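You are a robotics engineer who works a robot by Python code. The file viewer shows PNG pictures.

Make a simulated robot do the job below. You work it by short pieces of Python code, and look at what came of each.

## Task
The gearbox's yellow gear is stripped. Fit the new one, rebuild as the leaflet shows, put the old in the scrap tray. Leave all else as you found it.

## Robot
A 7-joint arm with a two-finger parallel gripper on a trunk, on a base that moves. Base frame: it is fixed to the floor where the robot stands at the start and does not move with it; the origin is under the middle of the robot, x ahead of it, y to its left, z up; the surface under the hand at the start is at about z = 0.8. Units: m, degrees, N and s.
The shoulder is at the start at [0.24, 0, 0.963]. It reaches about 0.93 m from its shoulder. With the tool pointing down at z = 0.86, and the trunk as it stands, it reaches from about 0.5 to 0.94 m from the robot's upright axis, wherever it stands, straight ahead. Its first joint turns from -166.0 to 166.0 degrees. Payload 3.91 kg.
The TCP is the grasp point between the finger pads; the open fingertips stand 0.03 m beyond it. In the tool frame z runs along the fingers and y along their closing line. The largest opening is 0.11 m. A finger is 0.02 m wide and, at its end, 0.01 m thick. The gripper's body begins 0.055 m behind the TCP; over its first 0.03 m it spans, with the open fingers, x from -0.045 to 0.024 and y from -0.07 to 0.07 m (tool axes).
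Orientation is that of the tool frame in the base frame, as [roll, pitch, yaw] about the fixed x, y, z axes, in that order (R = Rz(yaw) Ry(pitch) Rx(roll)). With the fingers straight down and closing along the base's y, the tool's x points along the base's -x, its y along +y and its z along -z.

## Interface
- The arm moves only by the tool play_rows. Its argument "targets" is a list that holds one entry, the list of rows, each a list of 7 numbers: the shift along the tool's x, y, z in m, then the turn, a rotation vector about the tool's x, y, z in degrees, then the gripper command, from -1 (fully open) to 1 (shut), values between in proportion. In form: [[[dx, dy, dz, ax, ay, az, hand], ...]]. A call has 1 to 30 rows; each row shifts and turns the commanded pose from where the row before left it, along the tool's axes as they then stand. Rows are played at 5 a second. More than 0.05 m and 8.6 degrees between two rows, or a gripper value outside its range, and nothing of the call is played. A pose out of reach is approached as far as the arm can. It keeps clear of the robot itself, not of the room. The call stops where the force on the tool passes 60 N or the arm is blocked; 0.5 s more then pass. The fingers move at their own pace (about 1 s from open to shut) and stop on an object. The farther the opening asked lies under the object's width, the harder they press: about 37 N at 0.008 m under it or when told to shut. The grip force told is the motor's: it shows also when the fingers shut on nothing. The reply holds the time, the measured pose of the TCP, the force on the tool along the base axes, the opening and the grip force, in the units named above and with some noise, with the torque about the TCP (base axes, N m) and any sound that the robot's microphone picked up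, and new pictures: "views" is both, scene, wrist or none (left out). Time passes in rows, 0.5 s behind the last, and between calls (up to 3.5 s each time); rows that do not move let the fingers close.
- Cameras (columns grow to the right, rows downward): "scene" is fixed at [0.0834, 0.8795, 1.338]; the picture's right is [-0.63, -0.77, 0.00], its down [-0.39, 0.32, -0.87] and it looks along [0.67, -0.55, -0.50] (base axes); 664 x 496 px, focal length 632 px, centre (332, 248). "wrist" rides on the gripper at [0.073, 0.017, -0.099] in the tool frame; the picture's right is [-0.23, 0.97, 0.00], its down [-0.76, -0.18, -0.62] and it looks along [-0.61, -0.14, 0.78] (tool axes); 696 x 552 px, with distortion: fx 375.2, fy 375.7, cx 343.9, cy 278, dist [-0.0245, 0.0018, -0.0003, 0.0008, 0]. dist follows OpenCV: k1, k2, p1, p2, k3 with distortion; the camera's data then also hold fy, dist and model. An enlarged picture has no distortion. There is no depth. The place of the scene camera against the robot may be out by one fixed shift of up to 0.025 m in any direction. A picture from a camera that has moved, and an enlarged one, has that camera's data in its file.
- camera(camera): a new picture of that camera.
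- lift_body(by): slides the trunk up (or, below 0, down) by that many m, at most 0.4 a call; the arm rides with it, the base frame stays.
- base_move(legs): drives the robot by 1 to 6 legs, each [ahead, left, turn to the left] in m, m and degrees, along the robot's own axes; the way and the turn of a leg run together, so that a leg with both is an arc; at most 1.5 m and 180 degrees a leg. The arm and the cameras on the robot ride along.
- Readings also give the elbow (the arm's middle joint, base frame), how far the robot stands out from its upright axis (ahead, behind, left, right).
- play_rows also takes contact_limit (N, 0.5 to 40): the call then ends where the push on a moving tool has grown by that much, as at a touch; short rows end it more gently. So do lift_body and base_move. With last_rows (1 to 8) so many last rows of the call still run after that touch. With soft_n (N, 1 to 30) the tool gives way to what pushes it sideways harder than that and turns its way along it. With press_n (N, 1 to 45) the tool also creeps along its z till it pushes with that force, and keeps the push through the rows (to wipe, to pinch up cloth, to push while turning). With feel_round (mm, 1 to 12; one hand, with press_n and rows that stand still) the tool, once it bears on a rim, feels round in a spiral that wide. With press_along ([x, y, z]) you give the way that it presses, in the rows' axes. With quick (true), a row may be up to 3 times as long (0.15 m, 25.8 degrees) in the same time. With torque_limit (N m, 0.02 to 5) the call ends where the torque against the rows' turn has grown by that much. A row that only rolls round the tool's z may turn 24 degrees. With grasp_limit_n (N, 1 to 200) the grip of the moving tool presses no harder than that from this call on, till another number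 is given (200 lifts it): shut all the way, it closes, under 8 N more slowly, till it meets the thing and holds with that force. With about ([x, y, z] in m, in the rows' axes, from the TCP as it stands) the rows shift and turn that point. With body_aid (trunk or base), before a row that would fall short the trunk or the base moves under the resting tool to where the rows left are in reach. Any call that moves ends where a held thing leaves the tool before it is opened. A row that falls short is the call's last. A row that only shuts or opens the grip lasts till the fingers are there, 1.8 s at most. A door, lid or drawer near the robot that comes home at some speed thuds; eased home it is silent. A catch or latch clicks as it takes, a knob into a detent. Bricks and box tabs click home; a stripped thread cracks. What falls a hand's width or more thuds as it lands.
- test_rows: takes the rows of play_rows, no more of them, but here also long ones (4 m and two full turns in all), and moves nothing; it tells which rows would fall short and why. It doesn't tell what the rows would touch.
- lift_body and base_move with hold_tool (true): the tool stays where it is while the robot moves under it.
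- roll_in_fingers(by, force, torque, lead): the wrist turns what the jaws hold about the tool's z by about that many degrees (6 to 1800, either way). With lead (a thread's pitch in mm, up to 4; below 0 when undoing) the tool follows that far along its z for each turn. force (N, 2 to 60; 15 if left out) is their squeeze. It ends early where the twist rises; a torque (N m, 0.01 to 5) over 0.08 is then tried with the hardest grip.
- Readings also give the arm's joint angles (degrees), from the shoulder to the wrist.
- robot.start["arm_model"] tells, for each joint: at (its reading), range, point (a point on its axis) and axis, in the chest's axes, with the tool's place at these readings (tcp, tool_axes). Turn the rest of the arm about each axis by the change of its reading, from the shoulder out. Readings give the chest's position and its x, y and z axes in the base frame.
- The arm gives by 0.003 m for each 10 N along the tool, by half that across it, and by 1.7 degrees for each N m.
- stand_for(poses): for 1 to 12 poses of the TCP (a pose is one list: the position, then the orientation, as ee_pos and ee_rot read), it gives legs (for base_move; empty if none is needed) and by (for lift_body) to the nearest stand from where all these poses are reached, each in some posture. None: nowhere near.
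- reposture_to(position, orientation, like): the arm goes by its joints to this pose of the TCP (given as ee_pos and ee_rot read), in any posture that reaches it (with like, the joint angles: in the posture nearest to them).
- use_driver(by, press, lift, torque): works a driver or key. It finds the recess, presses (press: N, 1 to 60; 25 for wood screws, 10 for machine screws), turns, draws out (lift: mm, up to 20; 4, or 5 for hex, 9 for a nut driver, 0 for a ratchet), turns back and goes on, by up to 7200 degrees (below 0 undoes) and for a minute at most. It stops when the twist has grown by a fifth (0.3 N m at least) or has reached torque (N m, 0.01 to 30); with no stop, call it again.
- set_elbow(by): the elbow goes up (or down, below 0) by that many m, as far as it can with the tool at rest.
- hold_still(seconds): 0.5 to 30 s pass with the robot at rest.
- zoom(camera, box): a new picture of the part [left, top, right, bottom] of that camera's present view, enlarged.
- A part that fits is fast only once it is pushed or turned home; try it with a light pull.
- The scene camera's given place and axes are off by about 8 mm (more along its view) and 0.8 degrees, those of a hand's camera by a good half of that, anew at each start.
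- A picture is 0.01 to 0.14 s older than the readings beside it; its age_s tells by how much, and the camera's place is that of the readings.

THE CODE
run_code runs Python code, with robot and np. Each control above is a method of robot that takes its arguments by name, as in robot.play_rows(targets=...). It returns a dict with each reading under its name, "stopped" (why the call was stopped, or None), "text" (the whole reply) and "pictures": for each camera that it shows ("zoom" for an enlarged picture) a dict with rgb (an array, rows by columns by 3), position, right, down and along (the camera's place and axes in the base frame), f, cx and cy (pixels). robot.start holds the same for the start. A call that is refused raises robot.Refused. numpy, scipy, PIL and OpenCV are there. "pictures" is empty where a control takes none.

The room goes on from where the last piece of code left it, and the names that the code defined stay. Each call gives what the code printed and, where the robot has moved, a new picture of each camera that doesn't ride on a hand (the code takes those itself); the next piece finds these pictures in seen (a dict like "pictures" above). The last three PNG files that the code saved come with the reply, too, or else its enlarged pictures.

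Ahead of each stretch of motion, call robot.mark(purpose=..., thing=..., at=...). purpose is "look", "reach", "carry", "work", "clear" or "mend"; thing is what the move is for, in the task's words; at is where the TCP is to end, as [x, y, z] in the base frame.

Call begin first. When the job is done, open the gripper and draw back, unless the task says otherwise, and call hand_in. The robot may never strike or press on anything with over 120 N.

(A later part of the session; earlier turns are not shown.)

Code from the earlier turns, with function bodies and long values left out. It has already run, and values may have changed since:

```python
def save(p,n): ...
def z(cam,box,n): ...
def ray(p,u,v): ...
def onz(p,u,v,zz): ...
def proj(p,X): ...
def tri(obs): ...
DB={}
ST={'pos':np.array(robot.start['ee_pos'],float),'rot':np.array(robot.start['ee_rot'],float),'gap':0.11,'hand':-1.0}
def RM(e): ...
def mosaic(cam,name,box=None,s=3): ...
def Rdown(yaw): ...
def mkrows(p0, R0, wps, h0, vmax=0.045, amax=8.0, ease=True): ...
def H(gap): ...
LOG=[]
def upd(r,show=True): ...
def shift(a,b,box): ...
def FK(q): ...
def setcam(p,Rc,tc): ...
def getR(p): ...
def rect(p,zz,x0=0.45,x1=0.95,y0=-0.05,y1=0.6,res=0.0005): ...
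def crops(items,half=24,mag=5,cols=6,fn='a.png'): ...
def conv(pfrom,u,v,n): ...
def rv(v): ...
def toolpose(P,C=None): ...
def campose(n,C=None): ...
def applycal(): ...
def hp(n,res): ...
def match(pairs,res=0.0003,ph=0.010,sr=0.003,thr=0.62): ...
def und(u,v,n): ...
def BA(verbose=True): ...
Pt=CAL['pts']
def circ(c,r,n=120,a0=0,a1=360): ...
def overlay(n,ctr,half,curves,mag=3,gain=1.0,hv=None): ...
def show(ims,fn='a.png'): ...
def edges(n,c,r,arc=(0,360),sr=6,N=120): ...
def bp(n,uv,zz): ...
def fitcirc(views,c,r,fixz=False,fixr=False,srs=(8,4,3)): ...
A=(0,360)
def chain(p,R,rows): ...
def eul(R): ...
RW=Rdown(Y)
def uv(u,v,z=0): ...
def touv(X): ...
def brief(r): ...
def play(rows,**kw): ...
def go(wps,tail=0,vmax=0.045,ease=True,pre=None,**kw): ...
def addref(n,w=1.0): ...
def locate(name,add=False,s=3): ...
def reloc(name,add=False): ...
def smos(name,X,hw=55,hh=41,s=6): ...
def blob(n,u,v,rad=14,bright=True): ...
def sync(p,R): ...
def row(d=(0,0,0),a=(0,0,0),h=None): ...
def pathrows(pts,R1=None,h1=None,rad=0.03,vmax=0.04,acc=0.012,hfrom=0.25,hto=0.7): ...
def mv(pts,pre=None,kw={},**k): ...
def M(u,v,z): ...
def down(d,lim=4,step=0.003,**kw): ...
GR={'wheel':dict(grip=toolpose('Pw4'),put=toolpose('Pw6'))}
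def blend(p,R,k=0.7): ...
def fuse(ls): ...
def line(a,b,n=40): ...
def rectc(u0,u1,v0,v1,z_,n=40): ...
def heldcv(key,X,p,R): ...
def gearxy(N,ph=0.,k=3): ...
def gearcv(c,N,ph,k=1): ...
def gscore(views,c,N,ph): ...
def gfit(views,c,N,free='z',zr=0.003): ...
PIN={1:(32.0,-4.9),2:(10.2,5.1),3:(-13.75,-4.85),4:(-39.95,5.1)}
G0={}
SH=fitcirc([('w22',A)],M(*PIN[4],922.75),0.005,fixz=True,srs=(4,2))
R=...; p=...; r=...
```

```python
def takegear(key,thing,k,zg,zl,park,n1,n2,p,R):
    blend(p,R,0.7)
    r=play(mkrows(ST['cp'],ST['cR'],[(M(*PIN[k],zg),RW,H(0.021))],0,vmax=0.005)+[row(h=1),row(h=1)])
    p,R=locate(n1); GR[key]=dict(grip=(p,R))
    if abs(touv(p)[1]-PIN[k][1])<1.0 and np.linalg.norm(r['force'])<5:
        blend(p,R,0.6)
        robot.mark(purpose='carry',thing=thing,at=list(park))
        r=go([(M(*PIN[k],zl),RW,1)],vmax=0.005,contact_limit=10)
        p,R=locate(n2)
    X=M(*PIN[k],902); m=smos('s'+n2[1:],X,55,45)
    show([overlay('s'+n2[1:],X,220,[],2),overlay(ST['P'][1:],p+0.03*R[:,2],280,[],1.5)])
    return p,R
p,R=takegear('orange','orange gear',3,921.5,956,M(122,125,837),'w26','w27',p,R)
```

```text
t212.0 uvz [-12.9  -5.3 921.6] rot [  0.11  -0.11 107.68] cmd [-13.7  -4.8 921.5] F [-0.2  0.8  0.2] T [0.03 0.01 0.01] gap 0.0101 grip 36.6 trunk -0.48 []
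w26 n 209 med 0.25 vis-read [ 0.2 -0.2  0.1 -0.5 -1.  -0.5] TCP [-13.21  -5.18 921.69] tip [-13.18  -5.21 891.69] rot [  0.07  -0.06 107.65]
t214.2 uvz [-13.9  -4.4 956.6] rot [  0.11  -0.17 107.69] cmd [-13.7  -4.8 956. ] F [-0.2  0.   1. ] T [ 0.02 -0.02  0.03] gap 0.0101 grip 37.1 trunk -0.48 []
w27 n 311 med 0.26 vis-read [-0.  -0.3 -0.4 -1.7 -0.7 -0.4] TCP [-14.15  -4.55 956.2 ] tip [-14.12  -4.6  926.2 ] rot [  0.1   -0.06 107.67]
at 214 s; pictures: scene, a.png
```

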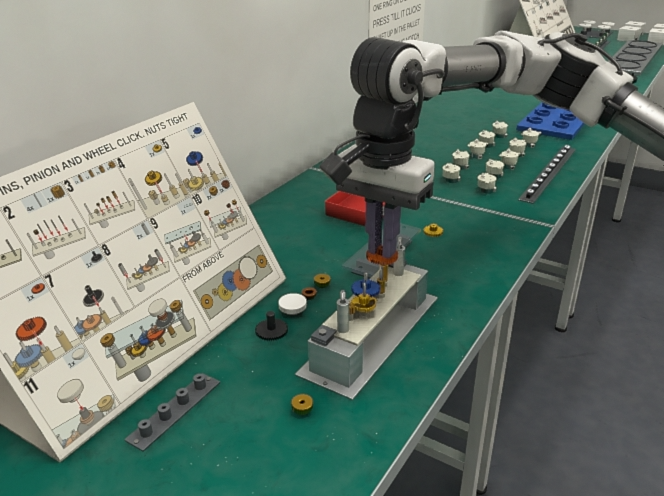

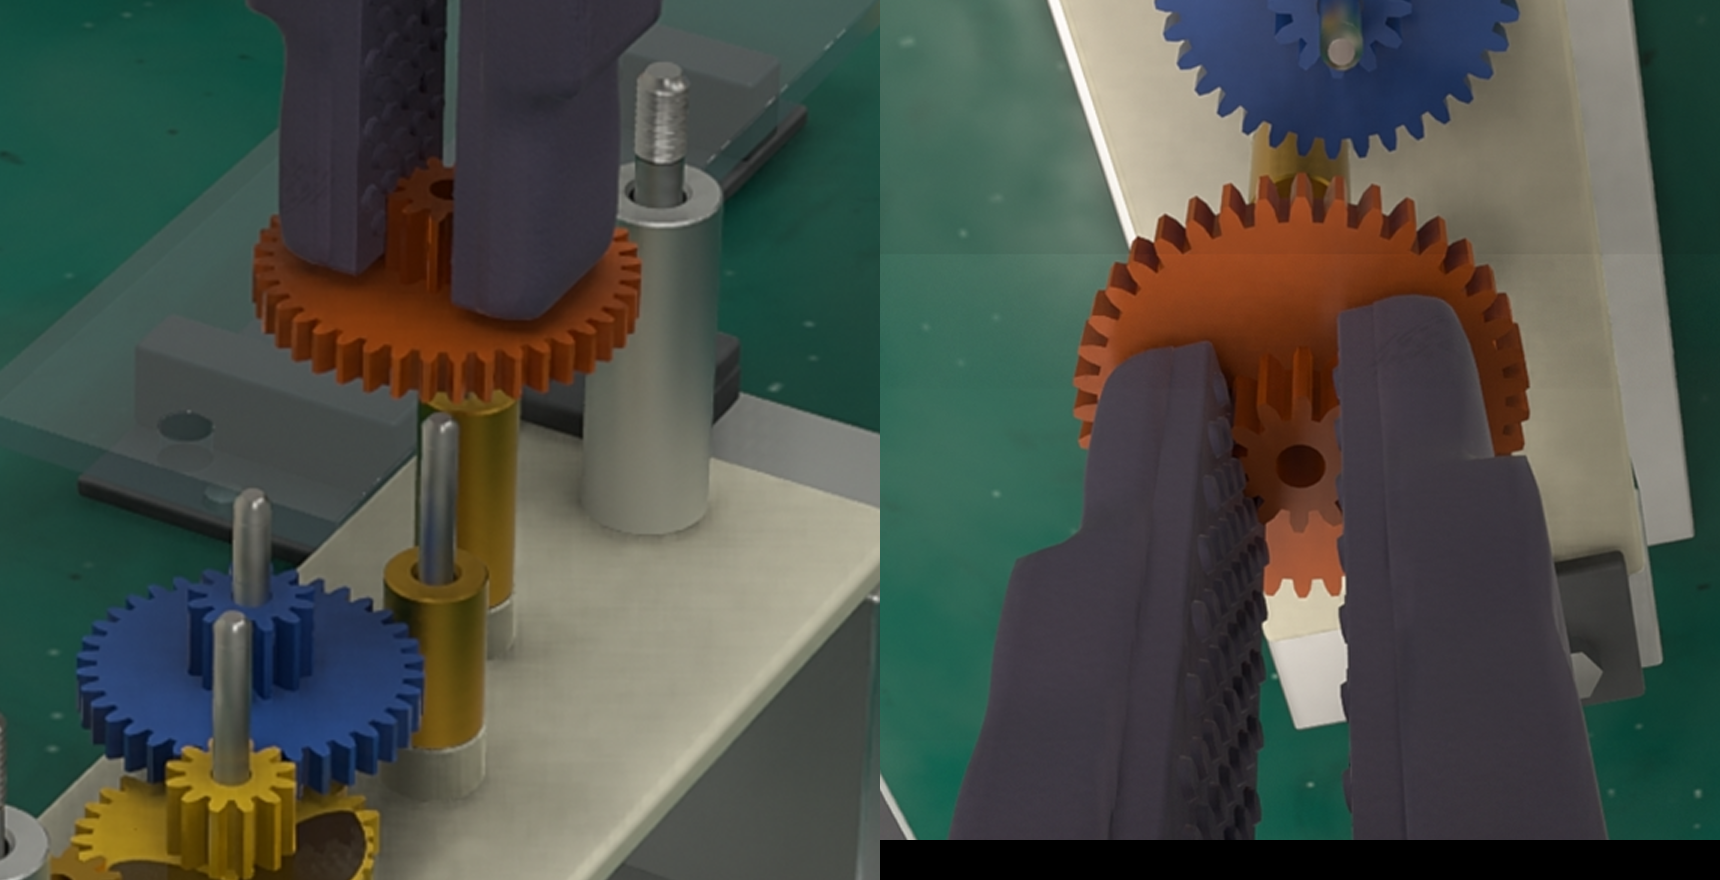

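```python
def parkgear(key,thing,P_,ztouch,znow,nthing,k,zh,n1,p,R):
    blend(p,R,0.5)
    r=mv([M(*P_,znow),M(*P_,ztouch+6)],rad=0.045)
    r=down(0.010,3,0.002)
    assert r['stopped']
    GR[key]['put']=fuse([r])
    robot.mark(purpose='clear',thing=thing,at=list(M(*P_,880)))
    r=play([row(h=H(0.026))])
    robot.mark(purpose='reach',thing=nthing,at=list(M(*PIN[k],zh-9)))
    r=mv([M(*P_,962),M(*PIN[k],962),M(*PIN[k],zh)],rad=[0.045,0.018])
    p,R=locate(n1); X=M(*PIN[k],zh-35)
    m=smos('s'+n1[1:],X,55,41)
    show([overlay('s'+n1[1:],X,150,[],2.5),overlay(n1,p+0.03*R[:,2],280,[np.array([M(*PIN[j],904.9) for j in PIN])],1.5)])
    return p,R
p,R=parkgear('orange','orange gear',(122,125),837,960,'blue gear',2,923,'w28',p,R)
```

```text
t216.7 uvz [122.5 123.2 842.5] rot [ -0.18   0.16 107.66] cmd [122. 125. 843.] F [-0.4 -0.3 -0.1] T [-0.02 -0.01  0.01] gap 0.0101 grip 36.7 trunk -0.48 []
t218.2 uvz [122.4 124.3 837.1] rot [ -0.23   0.23 107.54] cmd [122.4 124.3 837.1] F [-0.6  0.8  0.7] T [ 0.01 -0.06 -0.01] gap 0.0101 grip 36.6 trunk -0.48 ["stopped in row 5: the force on the tool changed by as much as was asked; the commanded pose now lies on the row's line, as far along as the tool got"]
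t218.9 uvz [122.4 124.3 837.1] rot [ -0.23   0.23 107.69] cmd [122.4 124.3 837.1] F [ 0.1 -0.   0.1] T [-0.03 -0.02 -0.03] gap 0.0263 grip 0.0 trunk -0.48 []
t222.1 uvz [  9.8   6.6 924.6] rot [ -0.11  -0.03 107.7 ] cmd [ 10.2   5.1 923. ] F [0.4 0.  0.6] T [-0.02  0.02  0.03] gap 0.0263 grip 0.0 trunk -0.48 []
w28 n 253 med 0.25 vis-read [ 0.4 -0.3 -0.4  0.4 -0.7 -0.5] TCP [  9.35   6.92 924.21] tip [  9.37   7.01 894.21] rot [ -0.16  -0.03 107.68]
at 222 s; pictures: scene, a.png
```

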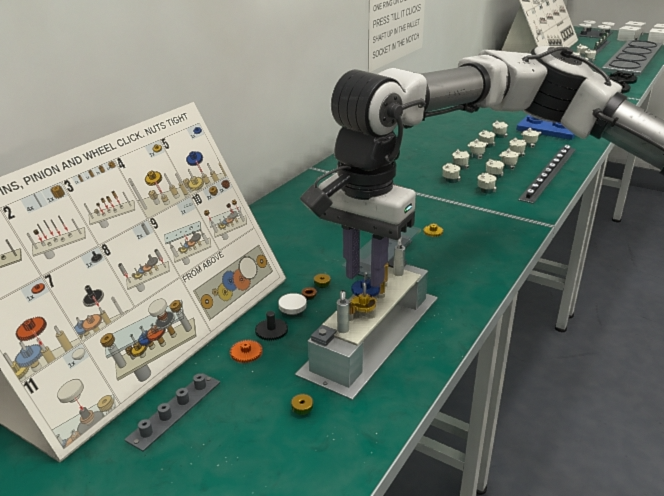

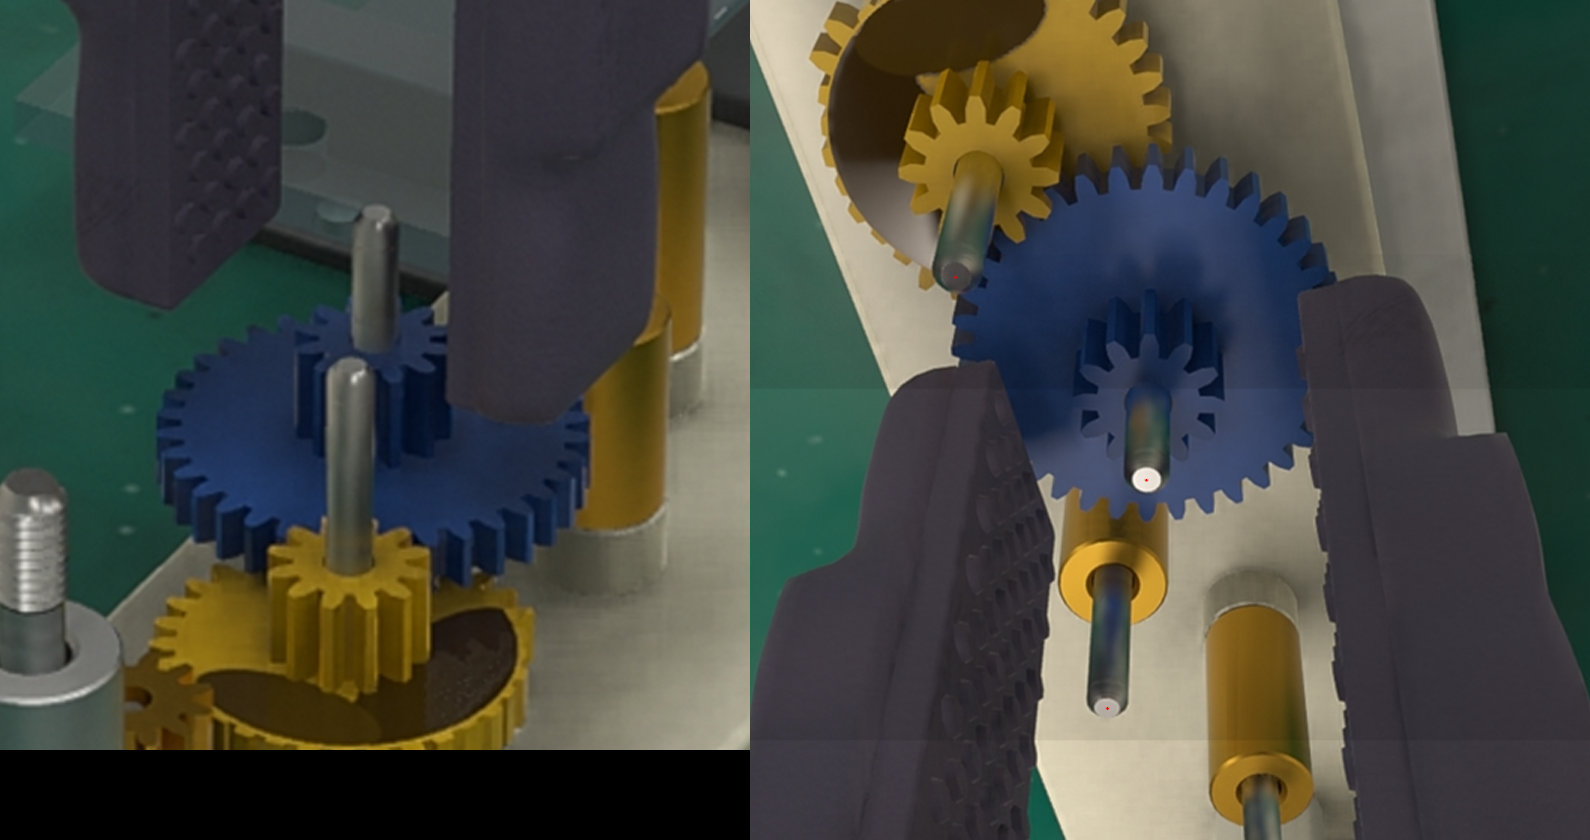

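```python
p,R=takegear('blue','blue gear',2,914.5,957,M(160,72,837),'w29','w30',p,R)
```

```text
t224.0 uvz [ 10.6   5.1 914.9] rot [  0.21  -0.02 107.68] cmd [ 10.2   5.1 914.5] F [-0.1  0.   0. ] T [0.01 0.   0.01] gap 0.0099 grip 36.8 trunk -0.48 []
w29 n 227 med 0.26 vis-read [-0.1 -0.2 -0.7  1.2 -1.1  0.2] TCP [ 10.41   5.   914.24] tip [ 10.45   4.94 884.24] rot [  0.13  -0.07 107.69]
t226.5 uvz [ 10.6   6.3 956.9] rot [  0.15  -0.03 107.63] cmd [ 10.2   5.1 957. ] F [ 0.2 -0.8 -1.1] T [0.   0.02 0.  ] gap 0.0099 grip 36.9 trunk -0.48 []
w30 n 314 med 0.25 vis-read [-0.5 -0.2 -0.7  0.4  0.6  0.9] TCP [ 10.58   5.77 956.22] tip [ 10.61   5.67 926.22] rot [  0.18  -0.07 107.68]
at 227 s; pictures: scene, a.png
```

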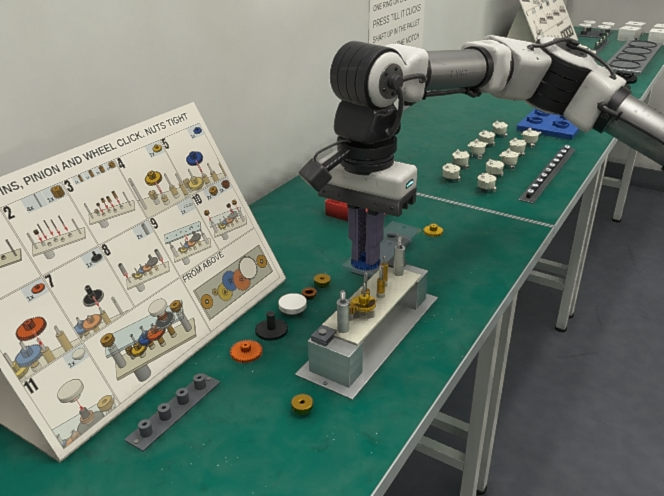

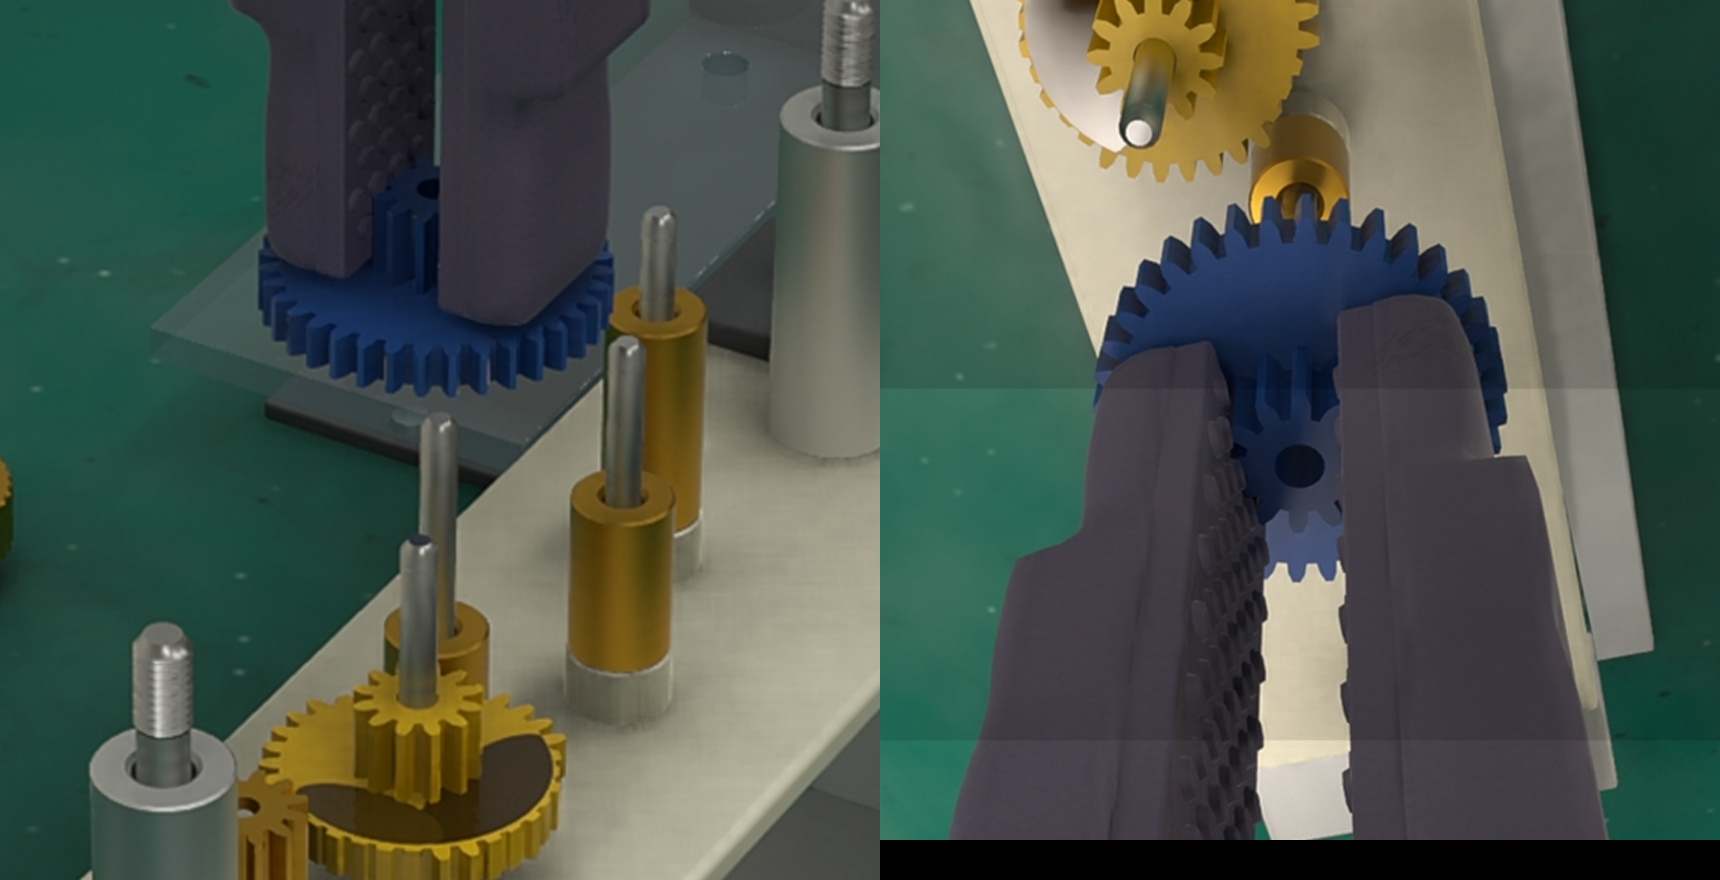

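```python
p,R=parkgear('blue','blue gear',(160,72),836.5,960,'old yellow gear',1,917,'w31',p,R)
```

```text
t228.9 uvz [158.8  71.2 844.7] rot [  0.17   0.02 107.64] cmd [160.   72.  842.5] F [-0.1 -0.8  0.1] T [ 0.01 -0.02 -0.01] gap 0.0099 grip 37.1 trunk -0.48 []
t230.6 uvz [159.5  71.1 836.8] rot [  0.2    0.04 107.71] cmd [159.5  71.1 836.8] F [-0.  -0.3  0.2] T [0.01 0.   0.  ] gap 0.0099 grip 36.4 trunk -0.48 ["stopped in row 5: the force on the tool changed by as much as was asked; the commanded pose now lies on the row's line, as far along as the tool got"]
t231.3 uvz [159.6  71.1 836.7] rot [  0.2    0.04 107.66] cmd [159.5  71.1 836.8] F [0.1 0.1 0.1] T [-0.   -0.03  0.02] gap 0.0259 grip 0.1 trunk -0.48 []
t234.0 uvz [ 32.6  -5.2 916.4] rot [ -0.22  -0.12 107.7 ] cmd [ 32.   -4.9 917. ] F [-0.3  0.2  0.3] T [ 0.01 -0.02  0.01] gap 0.0259 grip 0.1 trunk -0.48 []
w31 n 164 med 0.29 vis-read [ 0.3 -0.4 -0.3 -0.6 -0.2  0.2] TCP [ 32.11  -5.06 916.03] tip [ 32.15  -4.95 886.03] rot [ -0.21  -0.08 107.71]
at 234 s; pictures: scene, a.png
```

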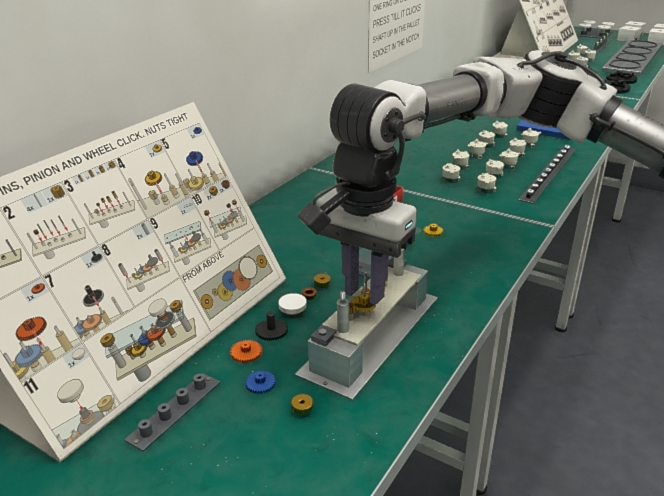

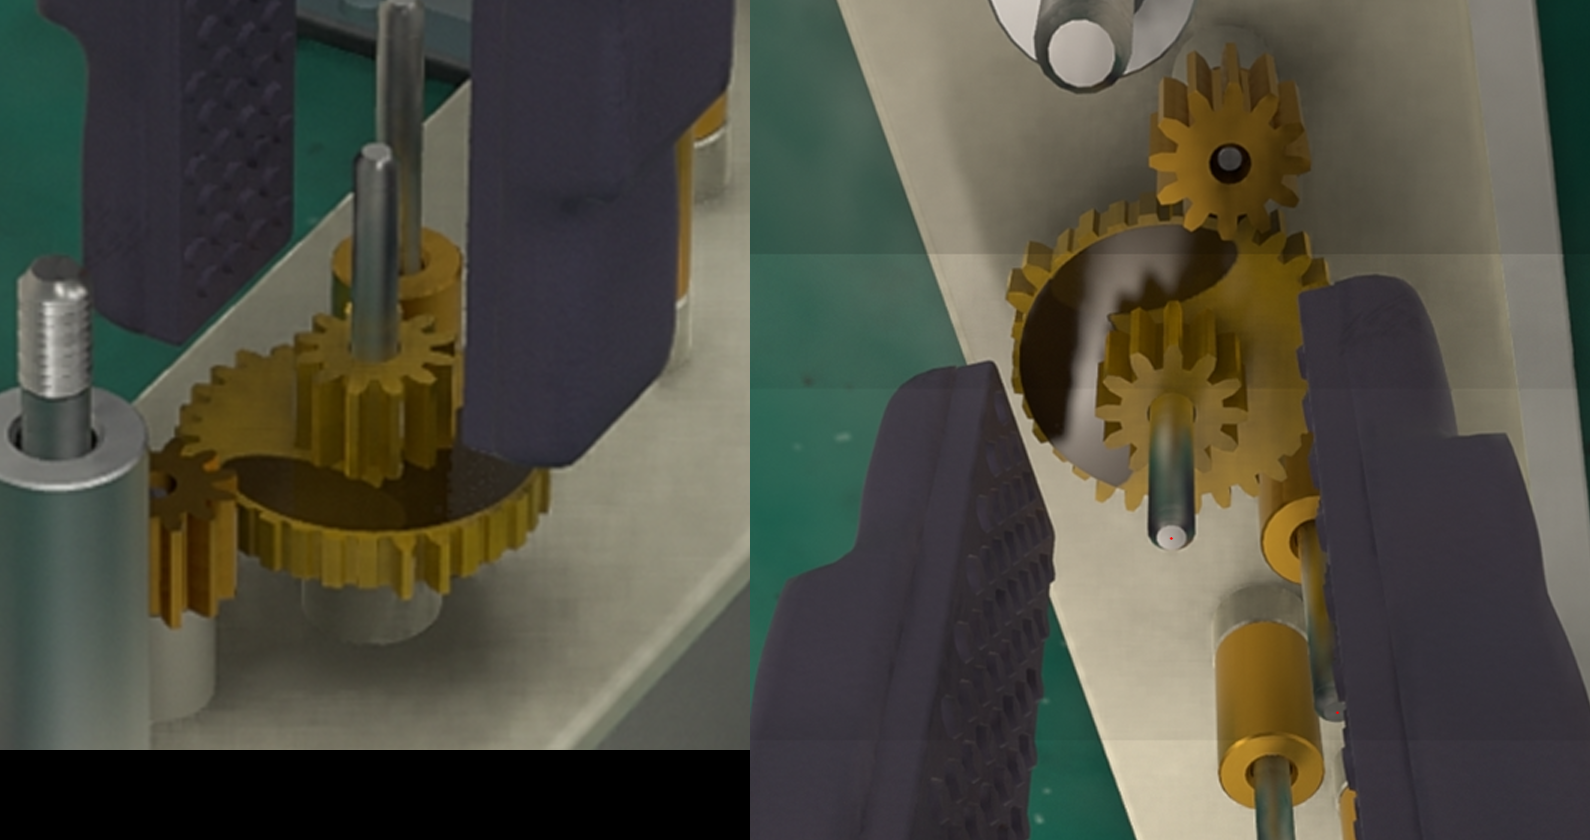

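```python
p,R=takegear('old','old yellow gear',1,907.7,957,M(-322,196,841),'w32','w33',p,R)
show([overlay('s33',M(*PIN[1],897),235,[],2.2),overlay('w33',p+0.05*R[:,2],330,[],1.5)])
```

```text
t235.9 uvz [ 32.3  -4.9 908.7] rot [ -0.23  -0.05 107.69] cmd [ 32.   -4.9 907.7] F [0.1 0.3 0.4] T [-0.02  0.   -0.01] gap 0.0098 grip 36.9 trunk -0.48 []
w32 n 159 med 0.36 vis-read [ 0.1 -0.6 -0.7  0.6  0.6  0. ] TCP [ 31.78  -4.95 908.  ] tip [ 31.83  -4.84 878.  ] rot [ -0.21  -0.09 107.69]
t238.7 uvz [ 32.9  -4.5 956.3] rot [  0.25   0.17 107.22] cmd [ 32.   -4.9 957. ] F [-0.1  0.1 -0.3] T [-0.03  0.    0.  ] gap 0.0098 grip 37.0 trunk -0.48 []
w33 n 266 med 0.26 vis-read [ 0.3 -0.2 -0.5  0.  -0.6  0.1] TCP [ 32.65  -4.24 955.84] tip [ 32.56  -4.35 925.85] rot [  0.22   0.18 107.23]
at 239 s; pictures: scene
```

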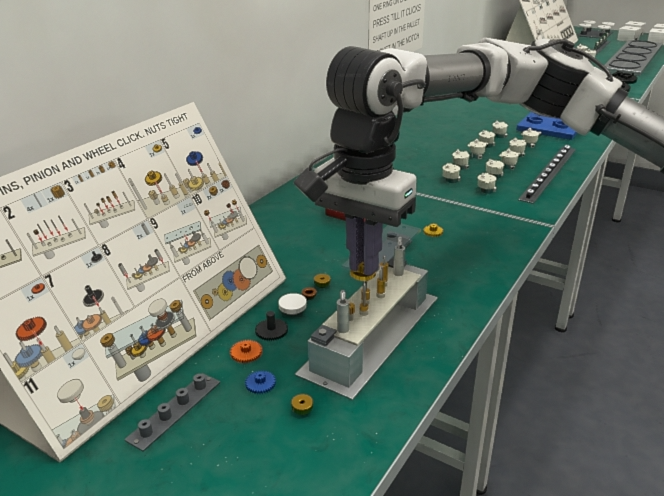

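```python
m=smos('s33',M(*PIN[1],893),55,50)
show([overlay('s33',M(*PIN[1],893),230,[],2.2,hv=250),overlay('w33',p+0.05*R[:,2],280,[],1.5,hv=360)])
```

```text
at 239 s; pictures: a.png
```

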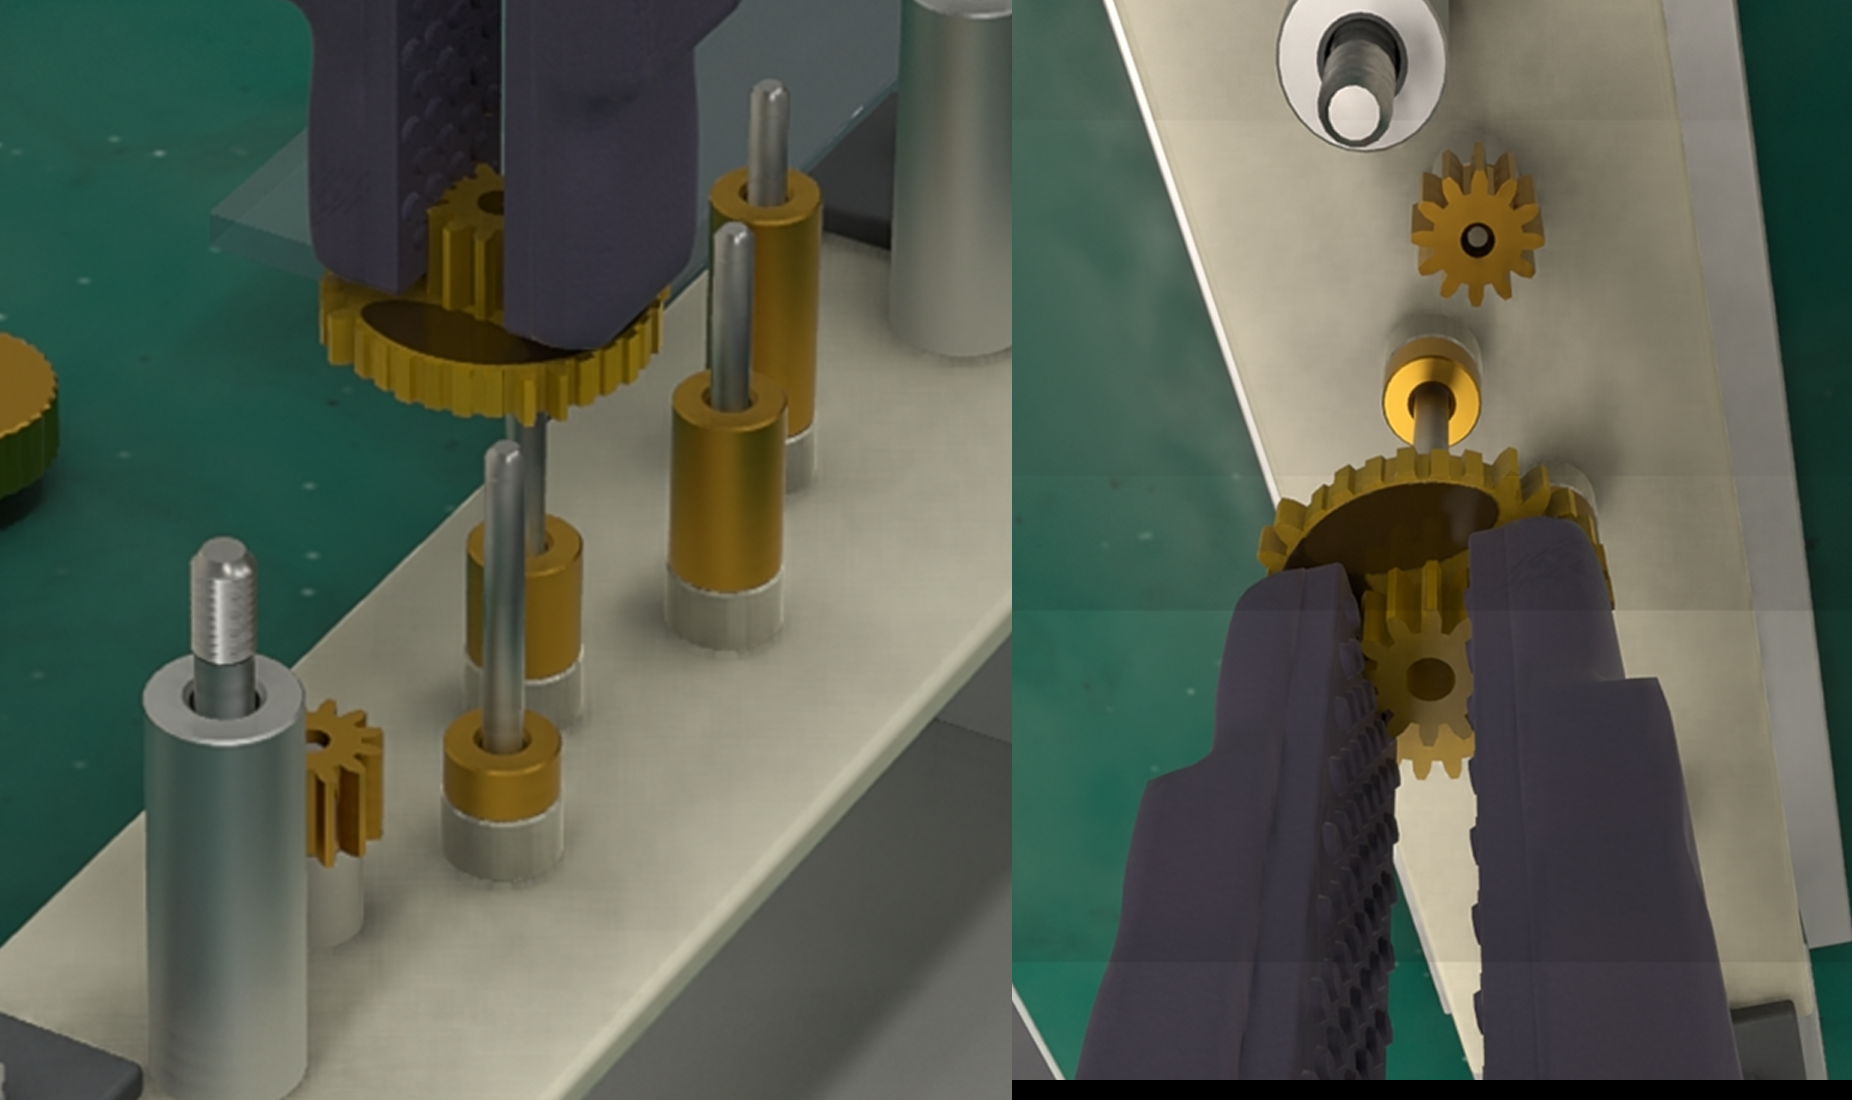

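```python
MP=gfit(['w33','s33'],G0['motor'][0],12,free='x')
NG=gfit(['w0','w1b','s0g'],np.r_[Pt['new'][:2],0.805],32,free='xz',zr=0.001)
NP=gfit(['w0','w1b','s0g'],np.r_[Pt['new'][:2],0.814],12,free='xz',zr=0.001)
blend(p,R,0.5)
robot.mark(purpose='carry',thing='old yellow gear',at=list(M(-325,198,840)))
r=mv([M(-325,198,950),M(-325,198,849)],rad=0.06,vmax=0.048)
r=down(0.016,3,0.002)
m=smos('s34',M(-325,170,825),66,48,5)
w=robot.camera(camera='wrist')['pictures']['wrist']
show([m['rgb'],w['rgb'],overlay('w1b',NG[0],70,[gearcv(NG[0],32,NG[1]),gearcv(NP[0],12,NP[1])],4)])
```

```text
gear 12 [ 51.67   5.14 878.98] phase 2.53 score 0.56
gear 32 [-309.08   47.74  805.06] phase 9.91 score 0.647
gear 12 [-309.07   47.72  814.05] phase 19.31 score 0.541
t242.1 uvz [-323.5  198.3  849. ] rot [ -0.02  -0.06 107.74] cmd [-325.  198.  849.] F [-0.2  0.4 -0.3] T [ 0.   -0.01 -0.01] gap 0.0098 grip 37.0 trunk -0.48 []
t243.8 uvz [-324.4  198.2  841.4] rot [  0.01  -0.07 107.65] cmd [-324.4  198.2  841.4] F [-0.1  0.3  0.5] T [0.02 0.01 0.02] gap 0.0098 grip 36.7 trunk -0.48 ["stopped in row 6: the force on the tool changed by as much as was asked; the commanded pose now lies on the row's line, as far along as the tool got"]
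at 244 s; pictures: scene, a.png
```

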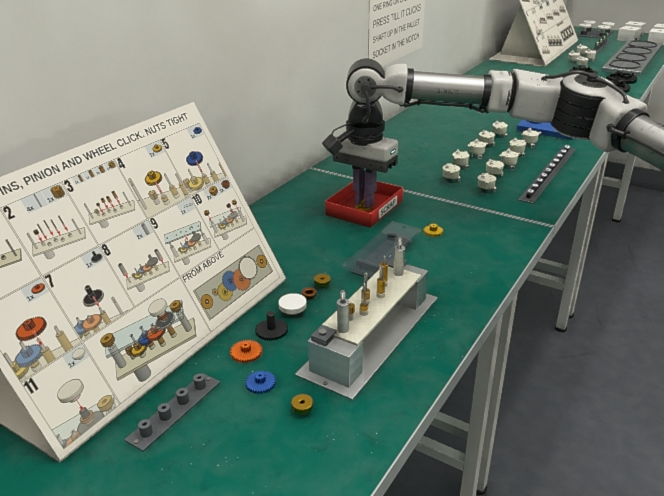

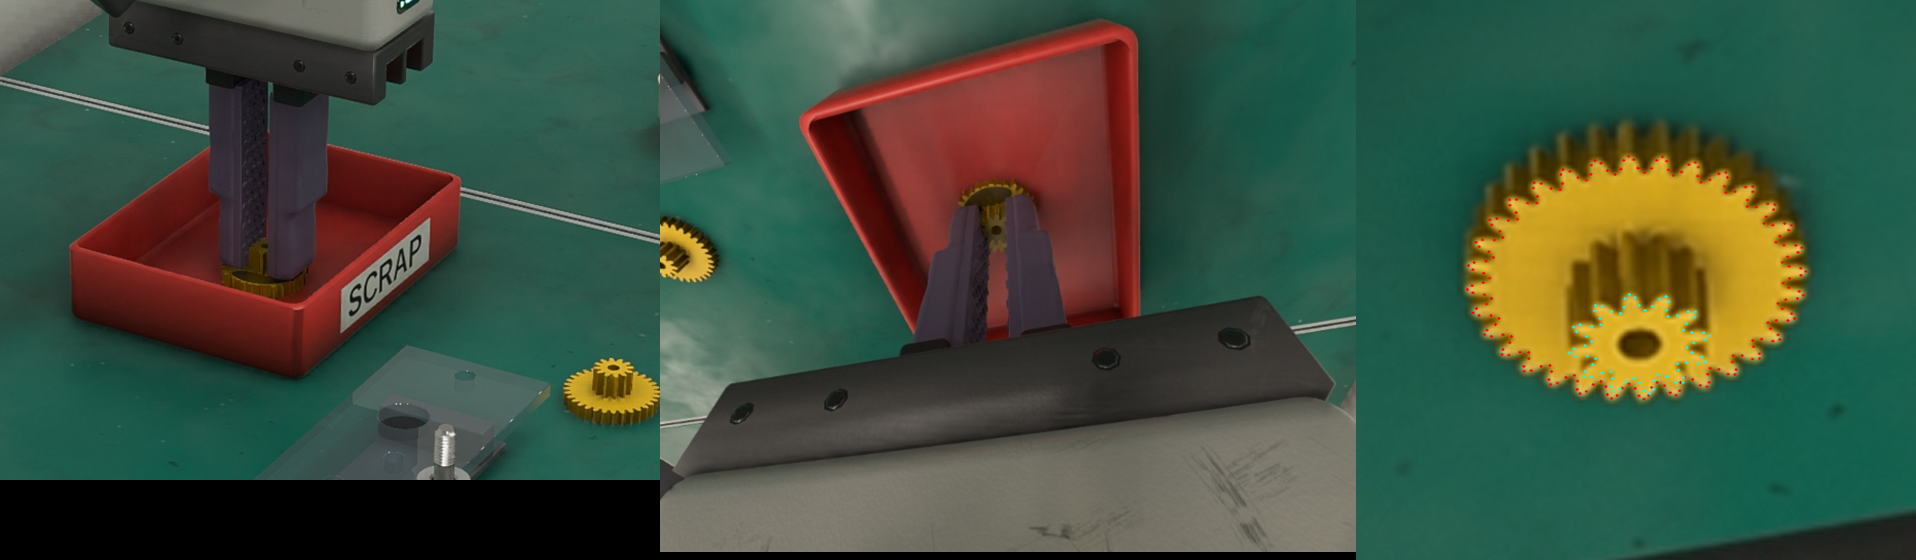

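```python
robot.mark(purpose='clear',thing='old yellow gear',at=list(M(-324.4,198.2,880)))
r=play([row(h=H(0.026))])
ng=touv(NG[0])[:2]; RN=Rdown(94.3)
robot.mark(purpose='reach',thing='new yellow gear',at=list(M(*ng,836.6)))
r=mv([M(-324.4,198.2,890),M(*ng,890),M(*ng,847)],rad=[0.025,0.025],R1=RN)
p,R=locate('w35')
g=gfit(['w35'],NG[0],32,free='x'); g2=gfit(['w35'],NP[0],12,free='x')
m=smos('s35',M(-320,130,815),75,48,5)
show([m['rgb'],overlay('w35',p+0.03*R[:,2],220,[gearcv(g[0],32,g[1]),gearcv(g2[0],12,g2[1])],2)])
```

```text
t244.6 uvz [-324.9  197.9  841.3] rot [  0.01  -0.06 107.65] cmd [-324.4  198.2  841.4] F [-0.2  0.   0.2] T [-0.01 -0.01 -0.01] gap 0.0262 grip 0.0 trunk -0.48 []
t246.8 uvz [-307.7   46.6  846.4] rot [-0.09  0.02 94.52] cmd [-309.1   47.7  847. ] F [ 1.2 -0.9  0. ] T [ 0.01 -0.01  0.01] gap 0.0262 grip 0.0 trunk -0.48 []
w35 n 121 med 0.64 vis-read [-0.1  0.2 -0.2 -0.5 -0.8 -0.3] TCP [-307.49   46.52  846.18] tip [-307.53   46.58  816.18] rot [-0.13  0.05 94.5 ]
gear 32 [-308.85   47.51  805.06] phase 10.6 score 0.06
gear 12 [-309.12   47.86  814.05] phase 26.33 score 0.035
at 247 s; pictures: scene, a.png
```

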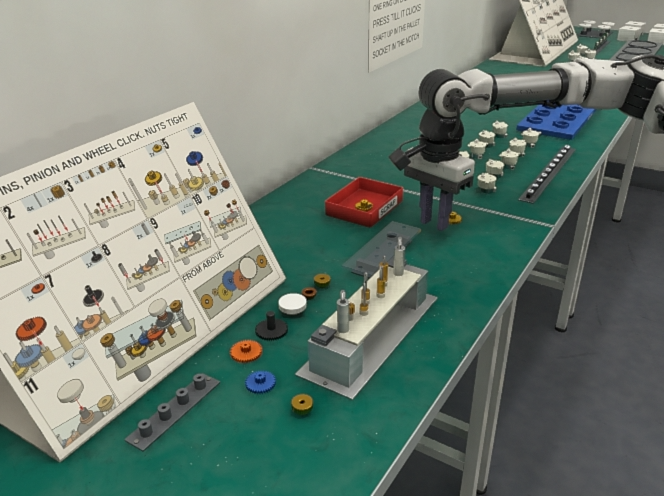

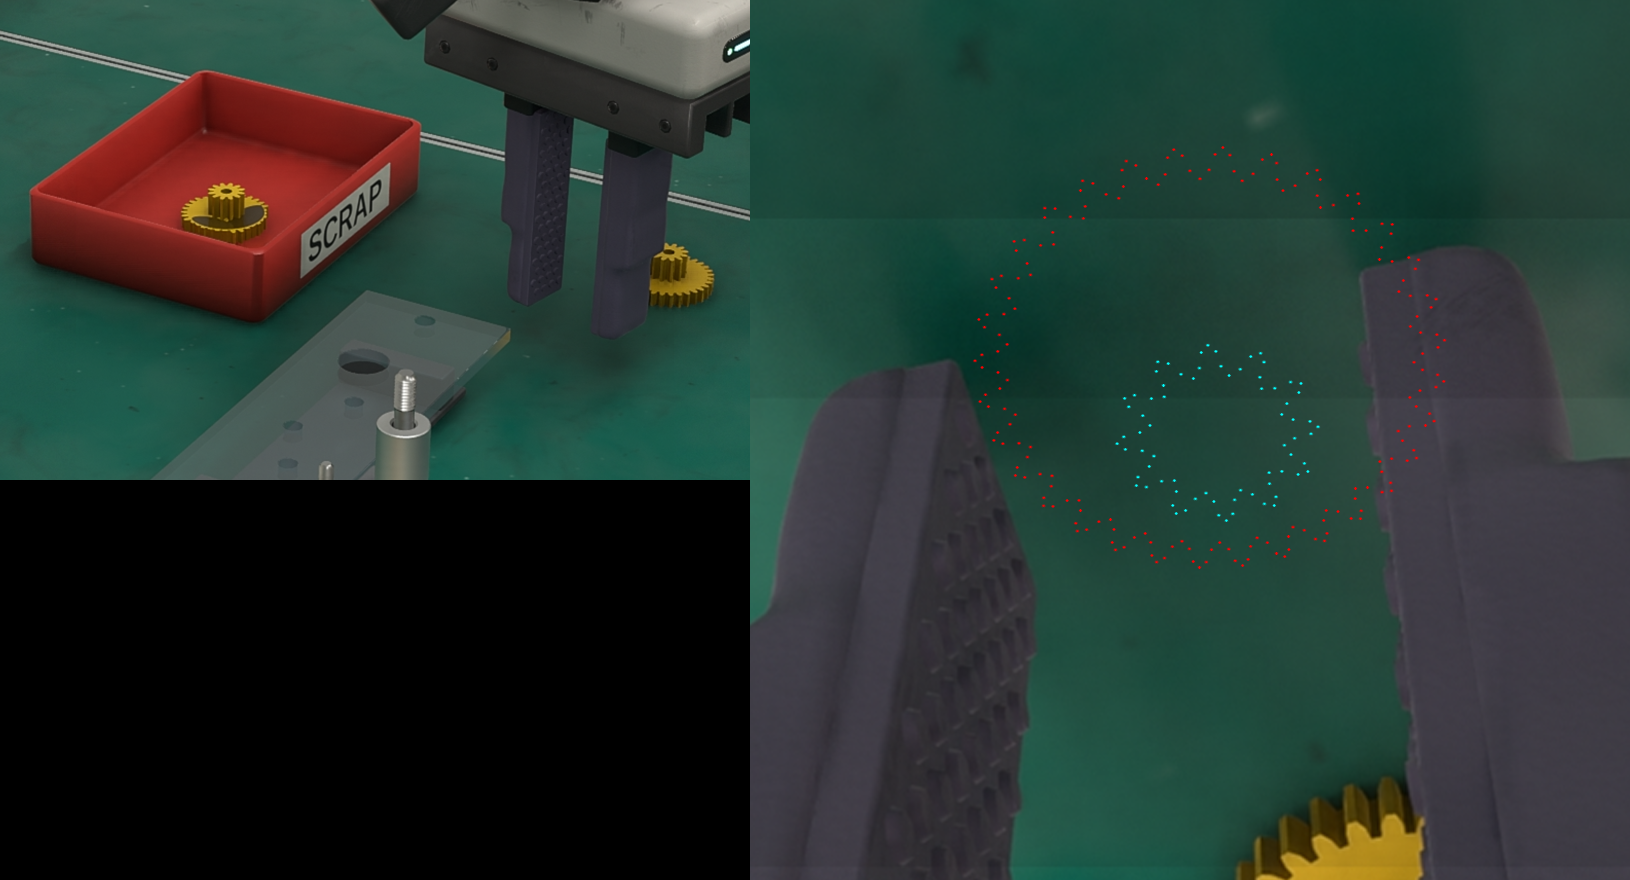

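```python
print(LOG[-1]['text'])
X=bp('s35',(668,252),0.814)[0]; print(touv(X))
m=smos('s35b',X,55,41)
g2=gfit(['s35b'],X,12,free='x'); g=gfit(['s35b','w35'],np.r_[g2[0][:2],0.805],32,free='x')
cv=[gearcv(g[0],32,g[1]),gearcv(g2[0],12,g2[1])]
show([overlay('s35b',X,110,cv,4),overlay('w35',X,260,cv,1.7)])
```

```text
time: 246.8
ee_pos: [0.7175, 0.1297, 0.8452]
ee_rot: [179.9, 0.0, 94.5]
force: [-1.2, 0.9, 0.0]
ft_torque: [-0.01, 0.01, 0.01]
finger_gap: 0.0262
grip_force: 0.0
joint angles: [37.4, 100.7, -85.8, 103.6, -78.7, 91.5, -27.8]
elbow: [0.5427, -0.1902, 1.033]
joints allow a turn about the tool's z of: [200.0, -140.0]
trunk travel left (down, up): [-0.48, 0.203]
robot x, y, heading: [-0.0016, 0.0025, 0.2]
stands out: [0.774, 0.34, 0.34, 0.34]
chest position: [0.1403, 0.0003, 0.9658]
chest axes: [[1.0, 0.0, 0.0], [0.0, 1.0, 0.0], [0.0, 0.0, 1.0]]
[-368.9956   37.2151  814.    ]
gear 12 [-369.5    37.09  814.  ] phase 20.91 score 0.471
gear 32 [-369.47   37.15  805.  ] phase 0.37 score 0.424
at 247 s; pictures: a.png
```

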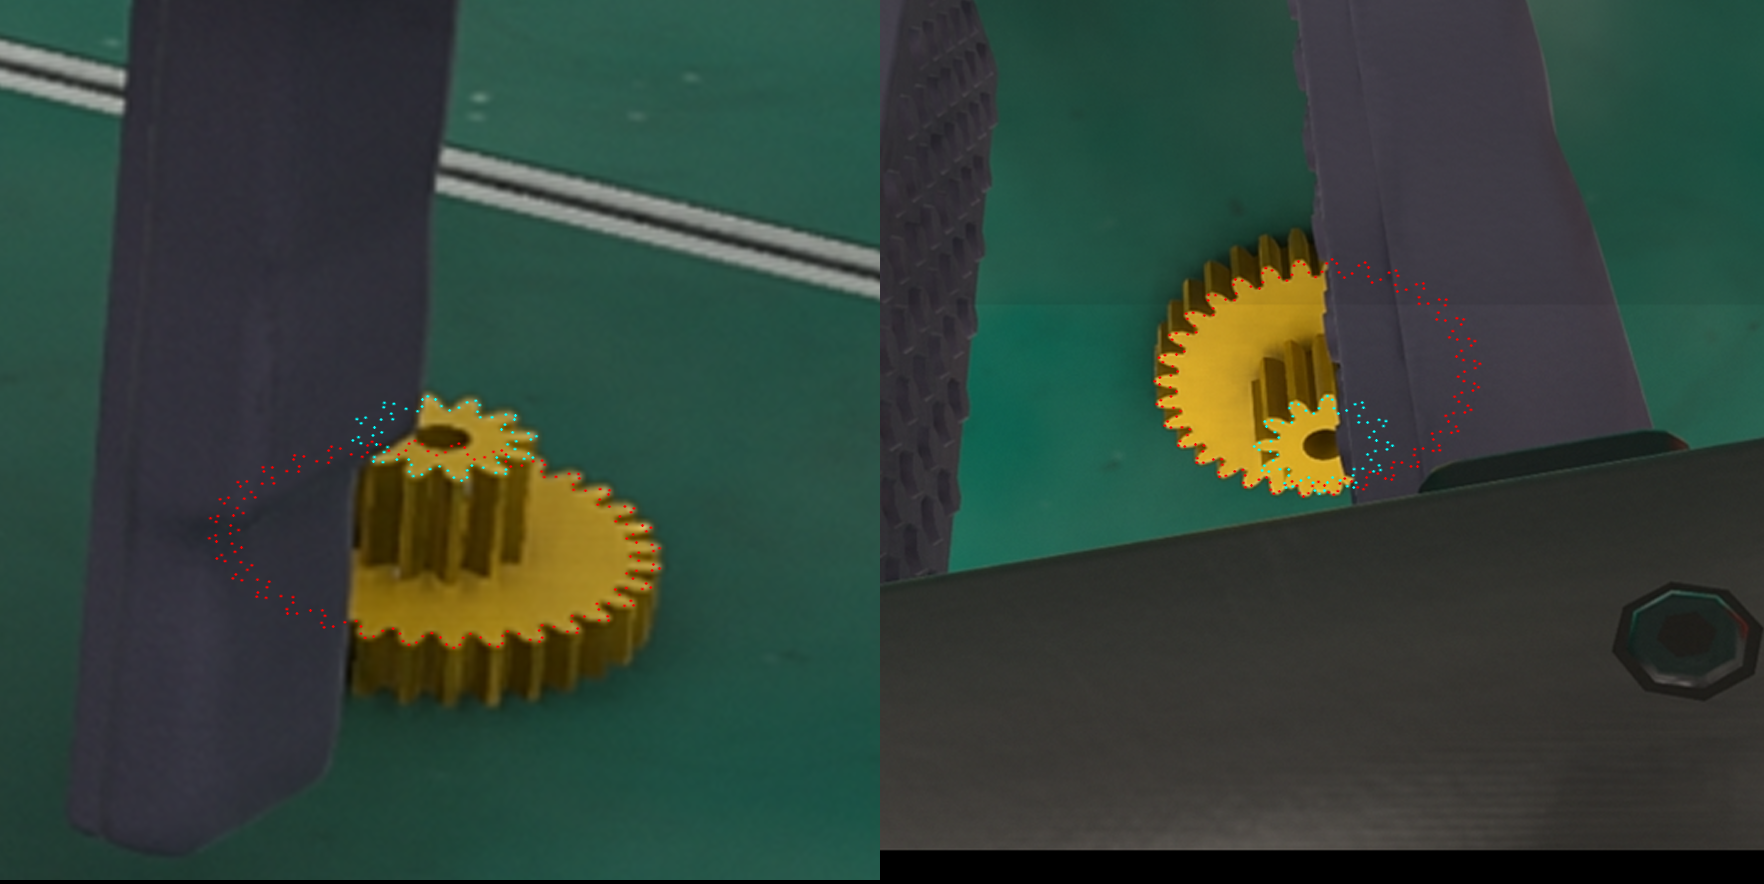

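```python
NG,NP=g,g2; ng=touv(NG[0])[:2]; RN=Rdown(95.9); blend(p,R,0.6)
robot.mark(purpose='reach',thing='new yellow gear',at=list(M(*ng,836.6)))
r=mv([M(-335,42,860),M(*ng,858),M(*ng,847)],rad=[0.02,0.008],R1=RN)
p,R=locate('w36')
g=gfit(['w36'],NG[0],32,free='x'); g2=gfit(['w36'],NP[0],12,free='x')
show([overlay('w36',p+0.03*R[:,2],220,[gearcv(g[0],32,g[1]),gearcv(g2[0],12,g2[1])],2)])
```

```text
t248.2 uvz [-369.9   35.9  847.3] rot [-0.11 -0.16 95.53] cmd [-369.5   37.1  847. ] F [0.8 0.2 0.2] T [-0.04  0.01  0.  ] gap 0.0262 grip 0.1 trunk -0.48 []
w36 n 116 med 0.57 vis-read [-0.3  0.3 -0.6 -0.2 -0.5 -0.9] TCP [-369.47   35.67  846.67] tip [-369.41   35.76  816.67] rot [-0.14 -0.14 95.47]
gear 32 [-369.44   37.24  805.  ] phase 0.57 score 0.748
gear 12 [-369.41   37.27  814.  ] phase 21.22 score 0.634
at 248 s; pictures: scene, a.png
```

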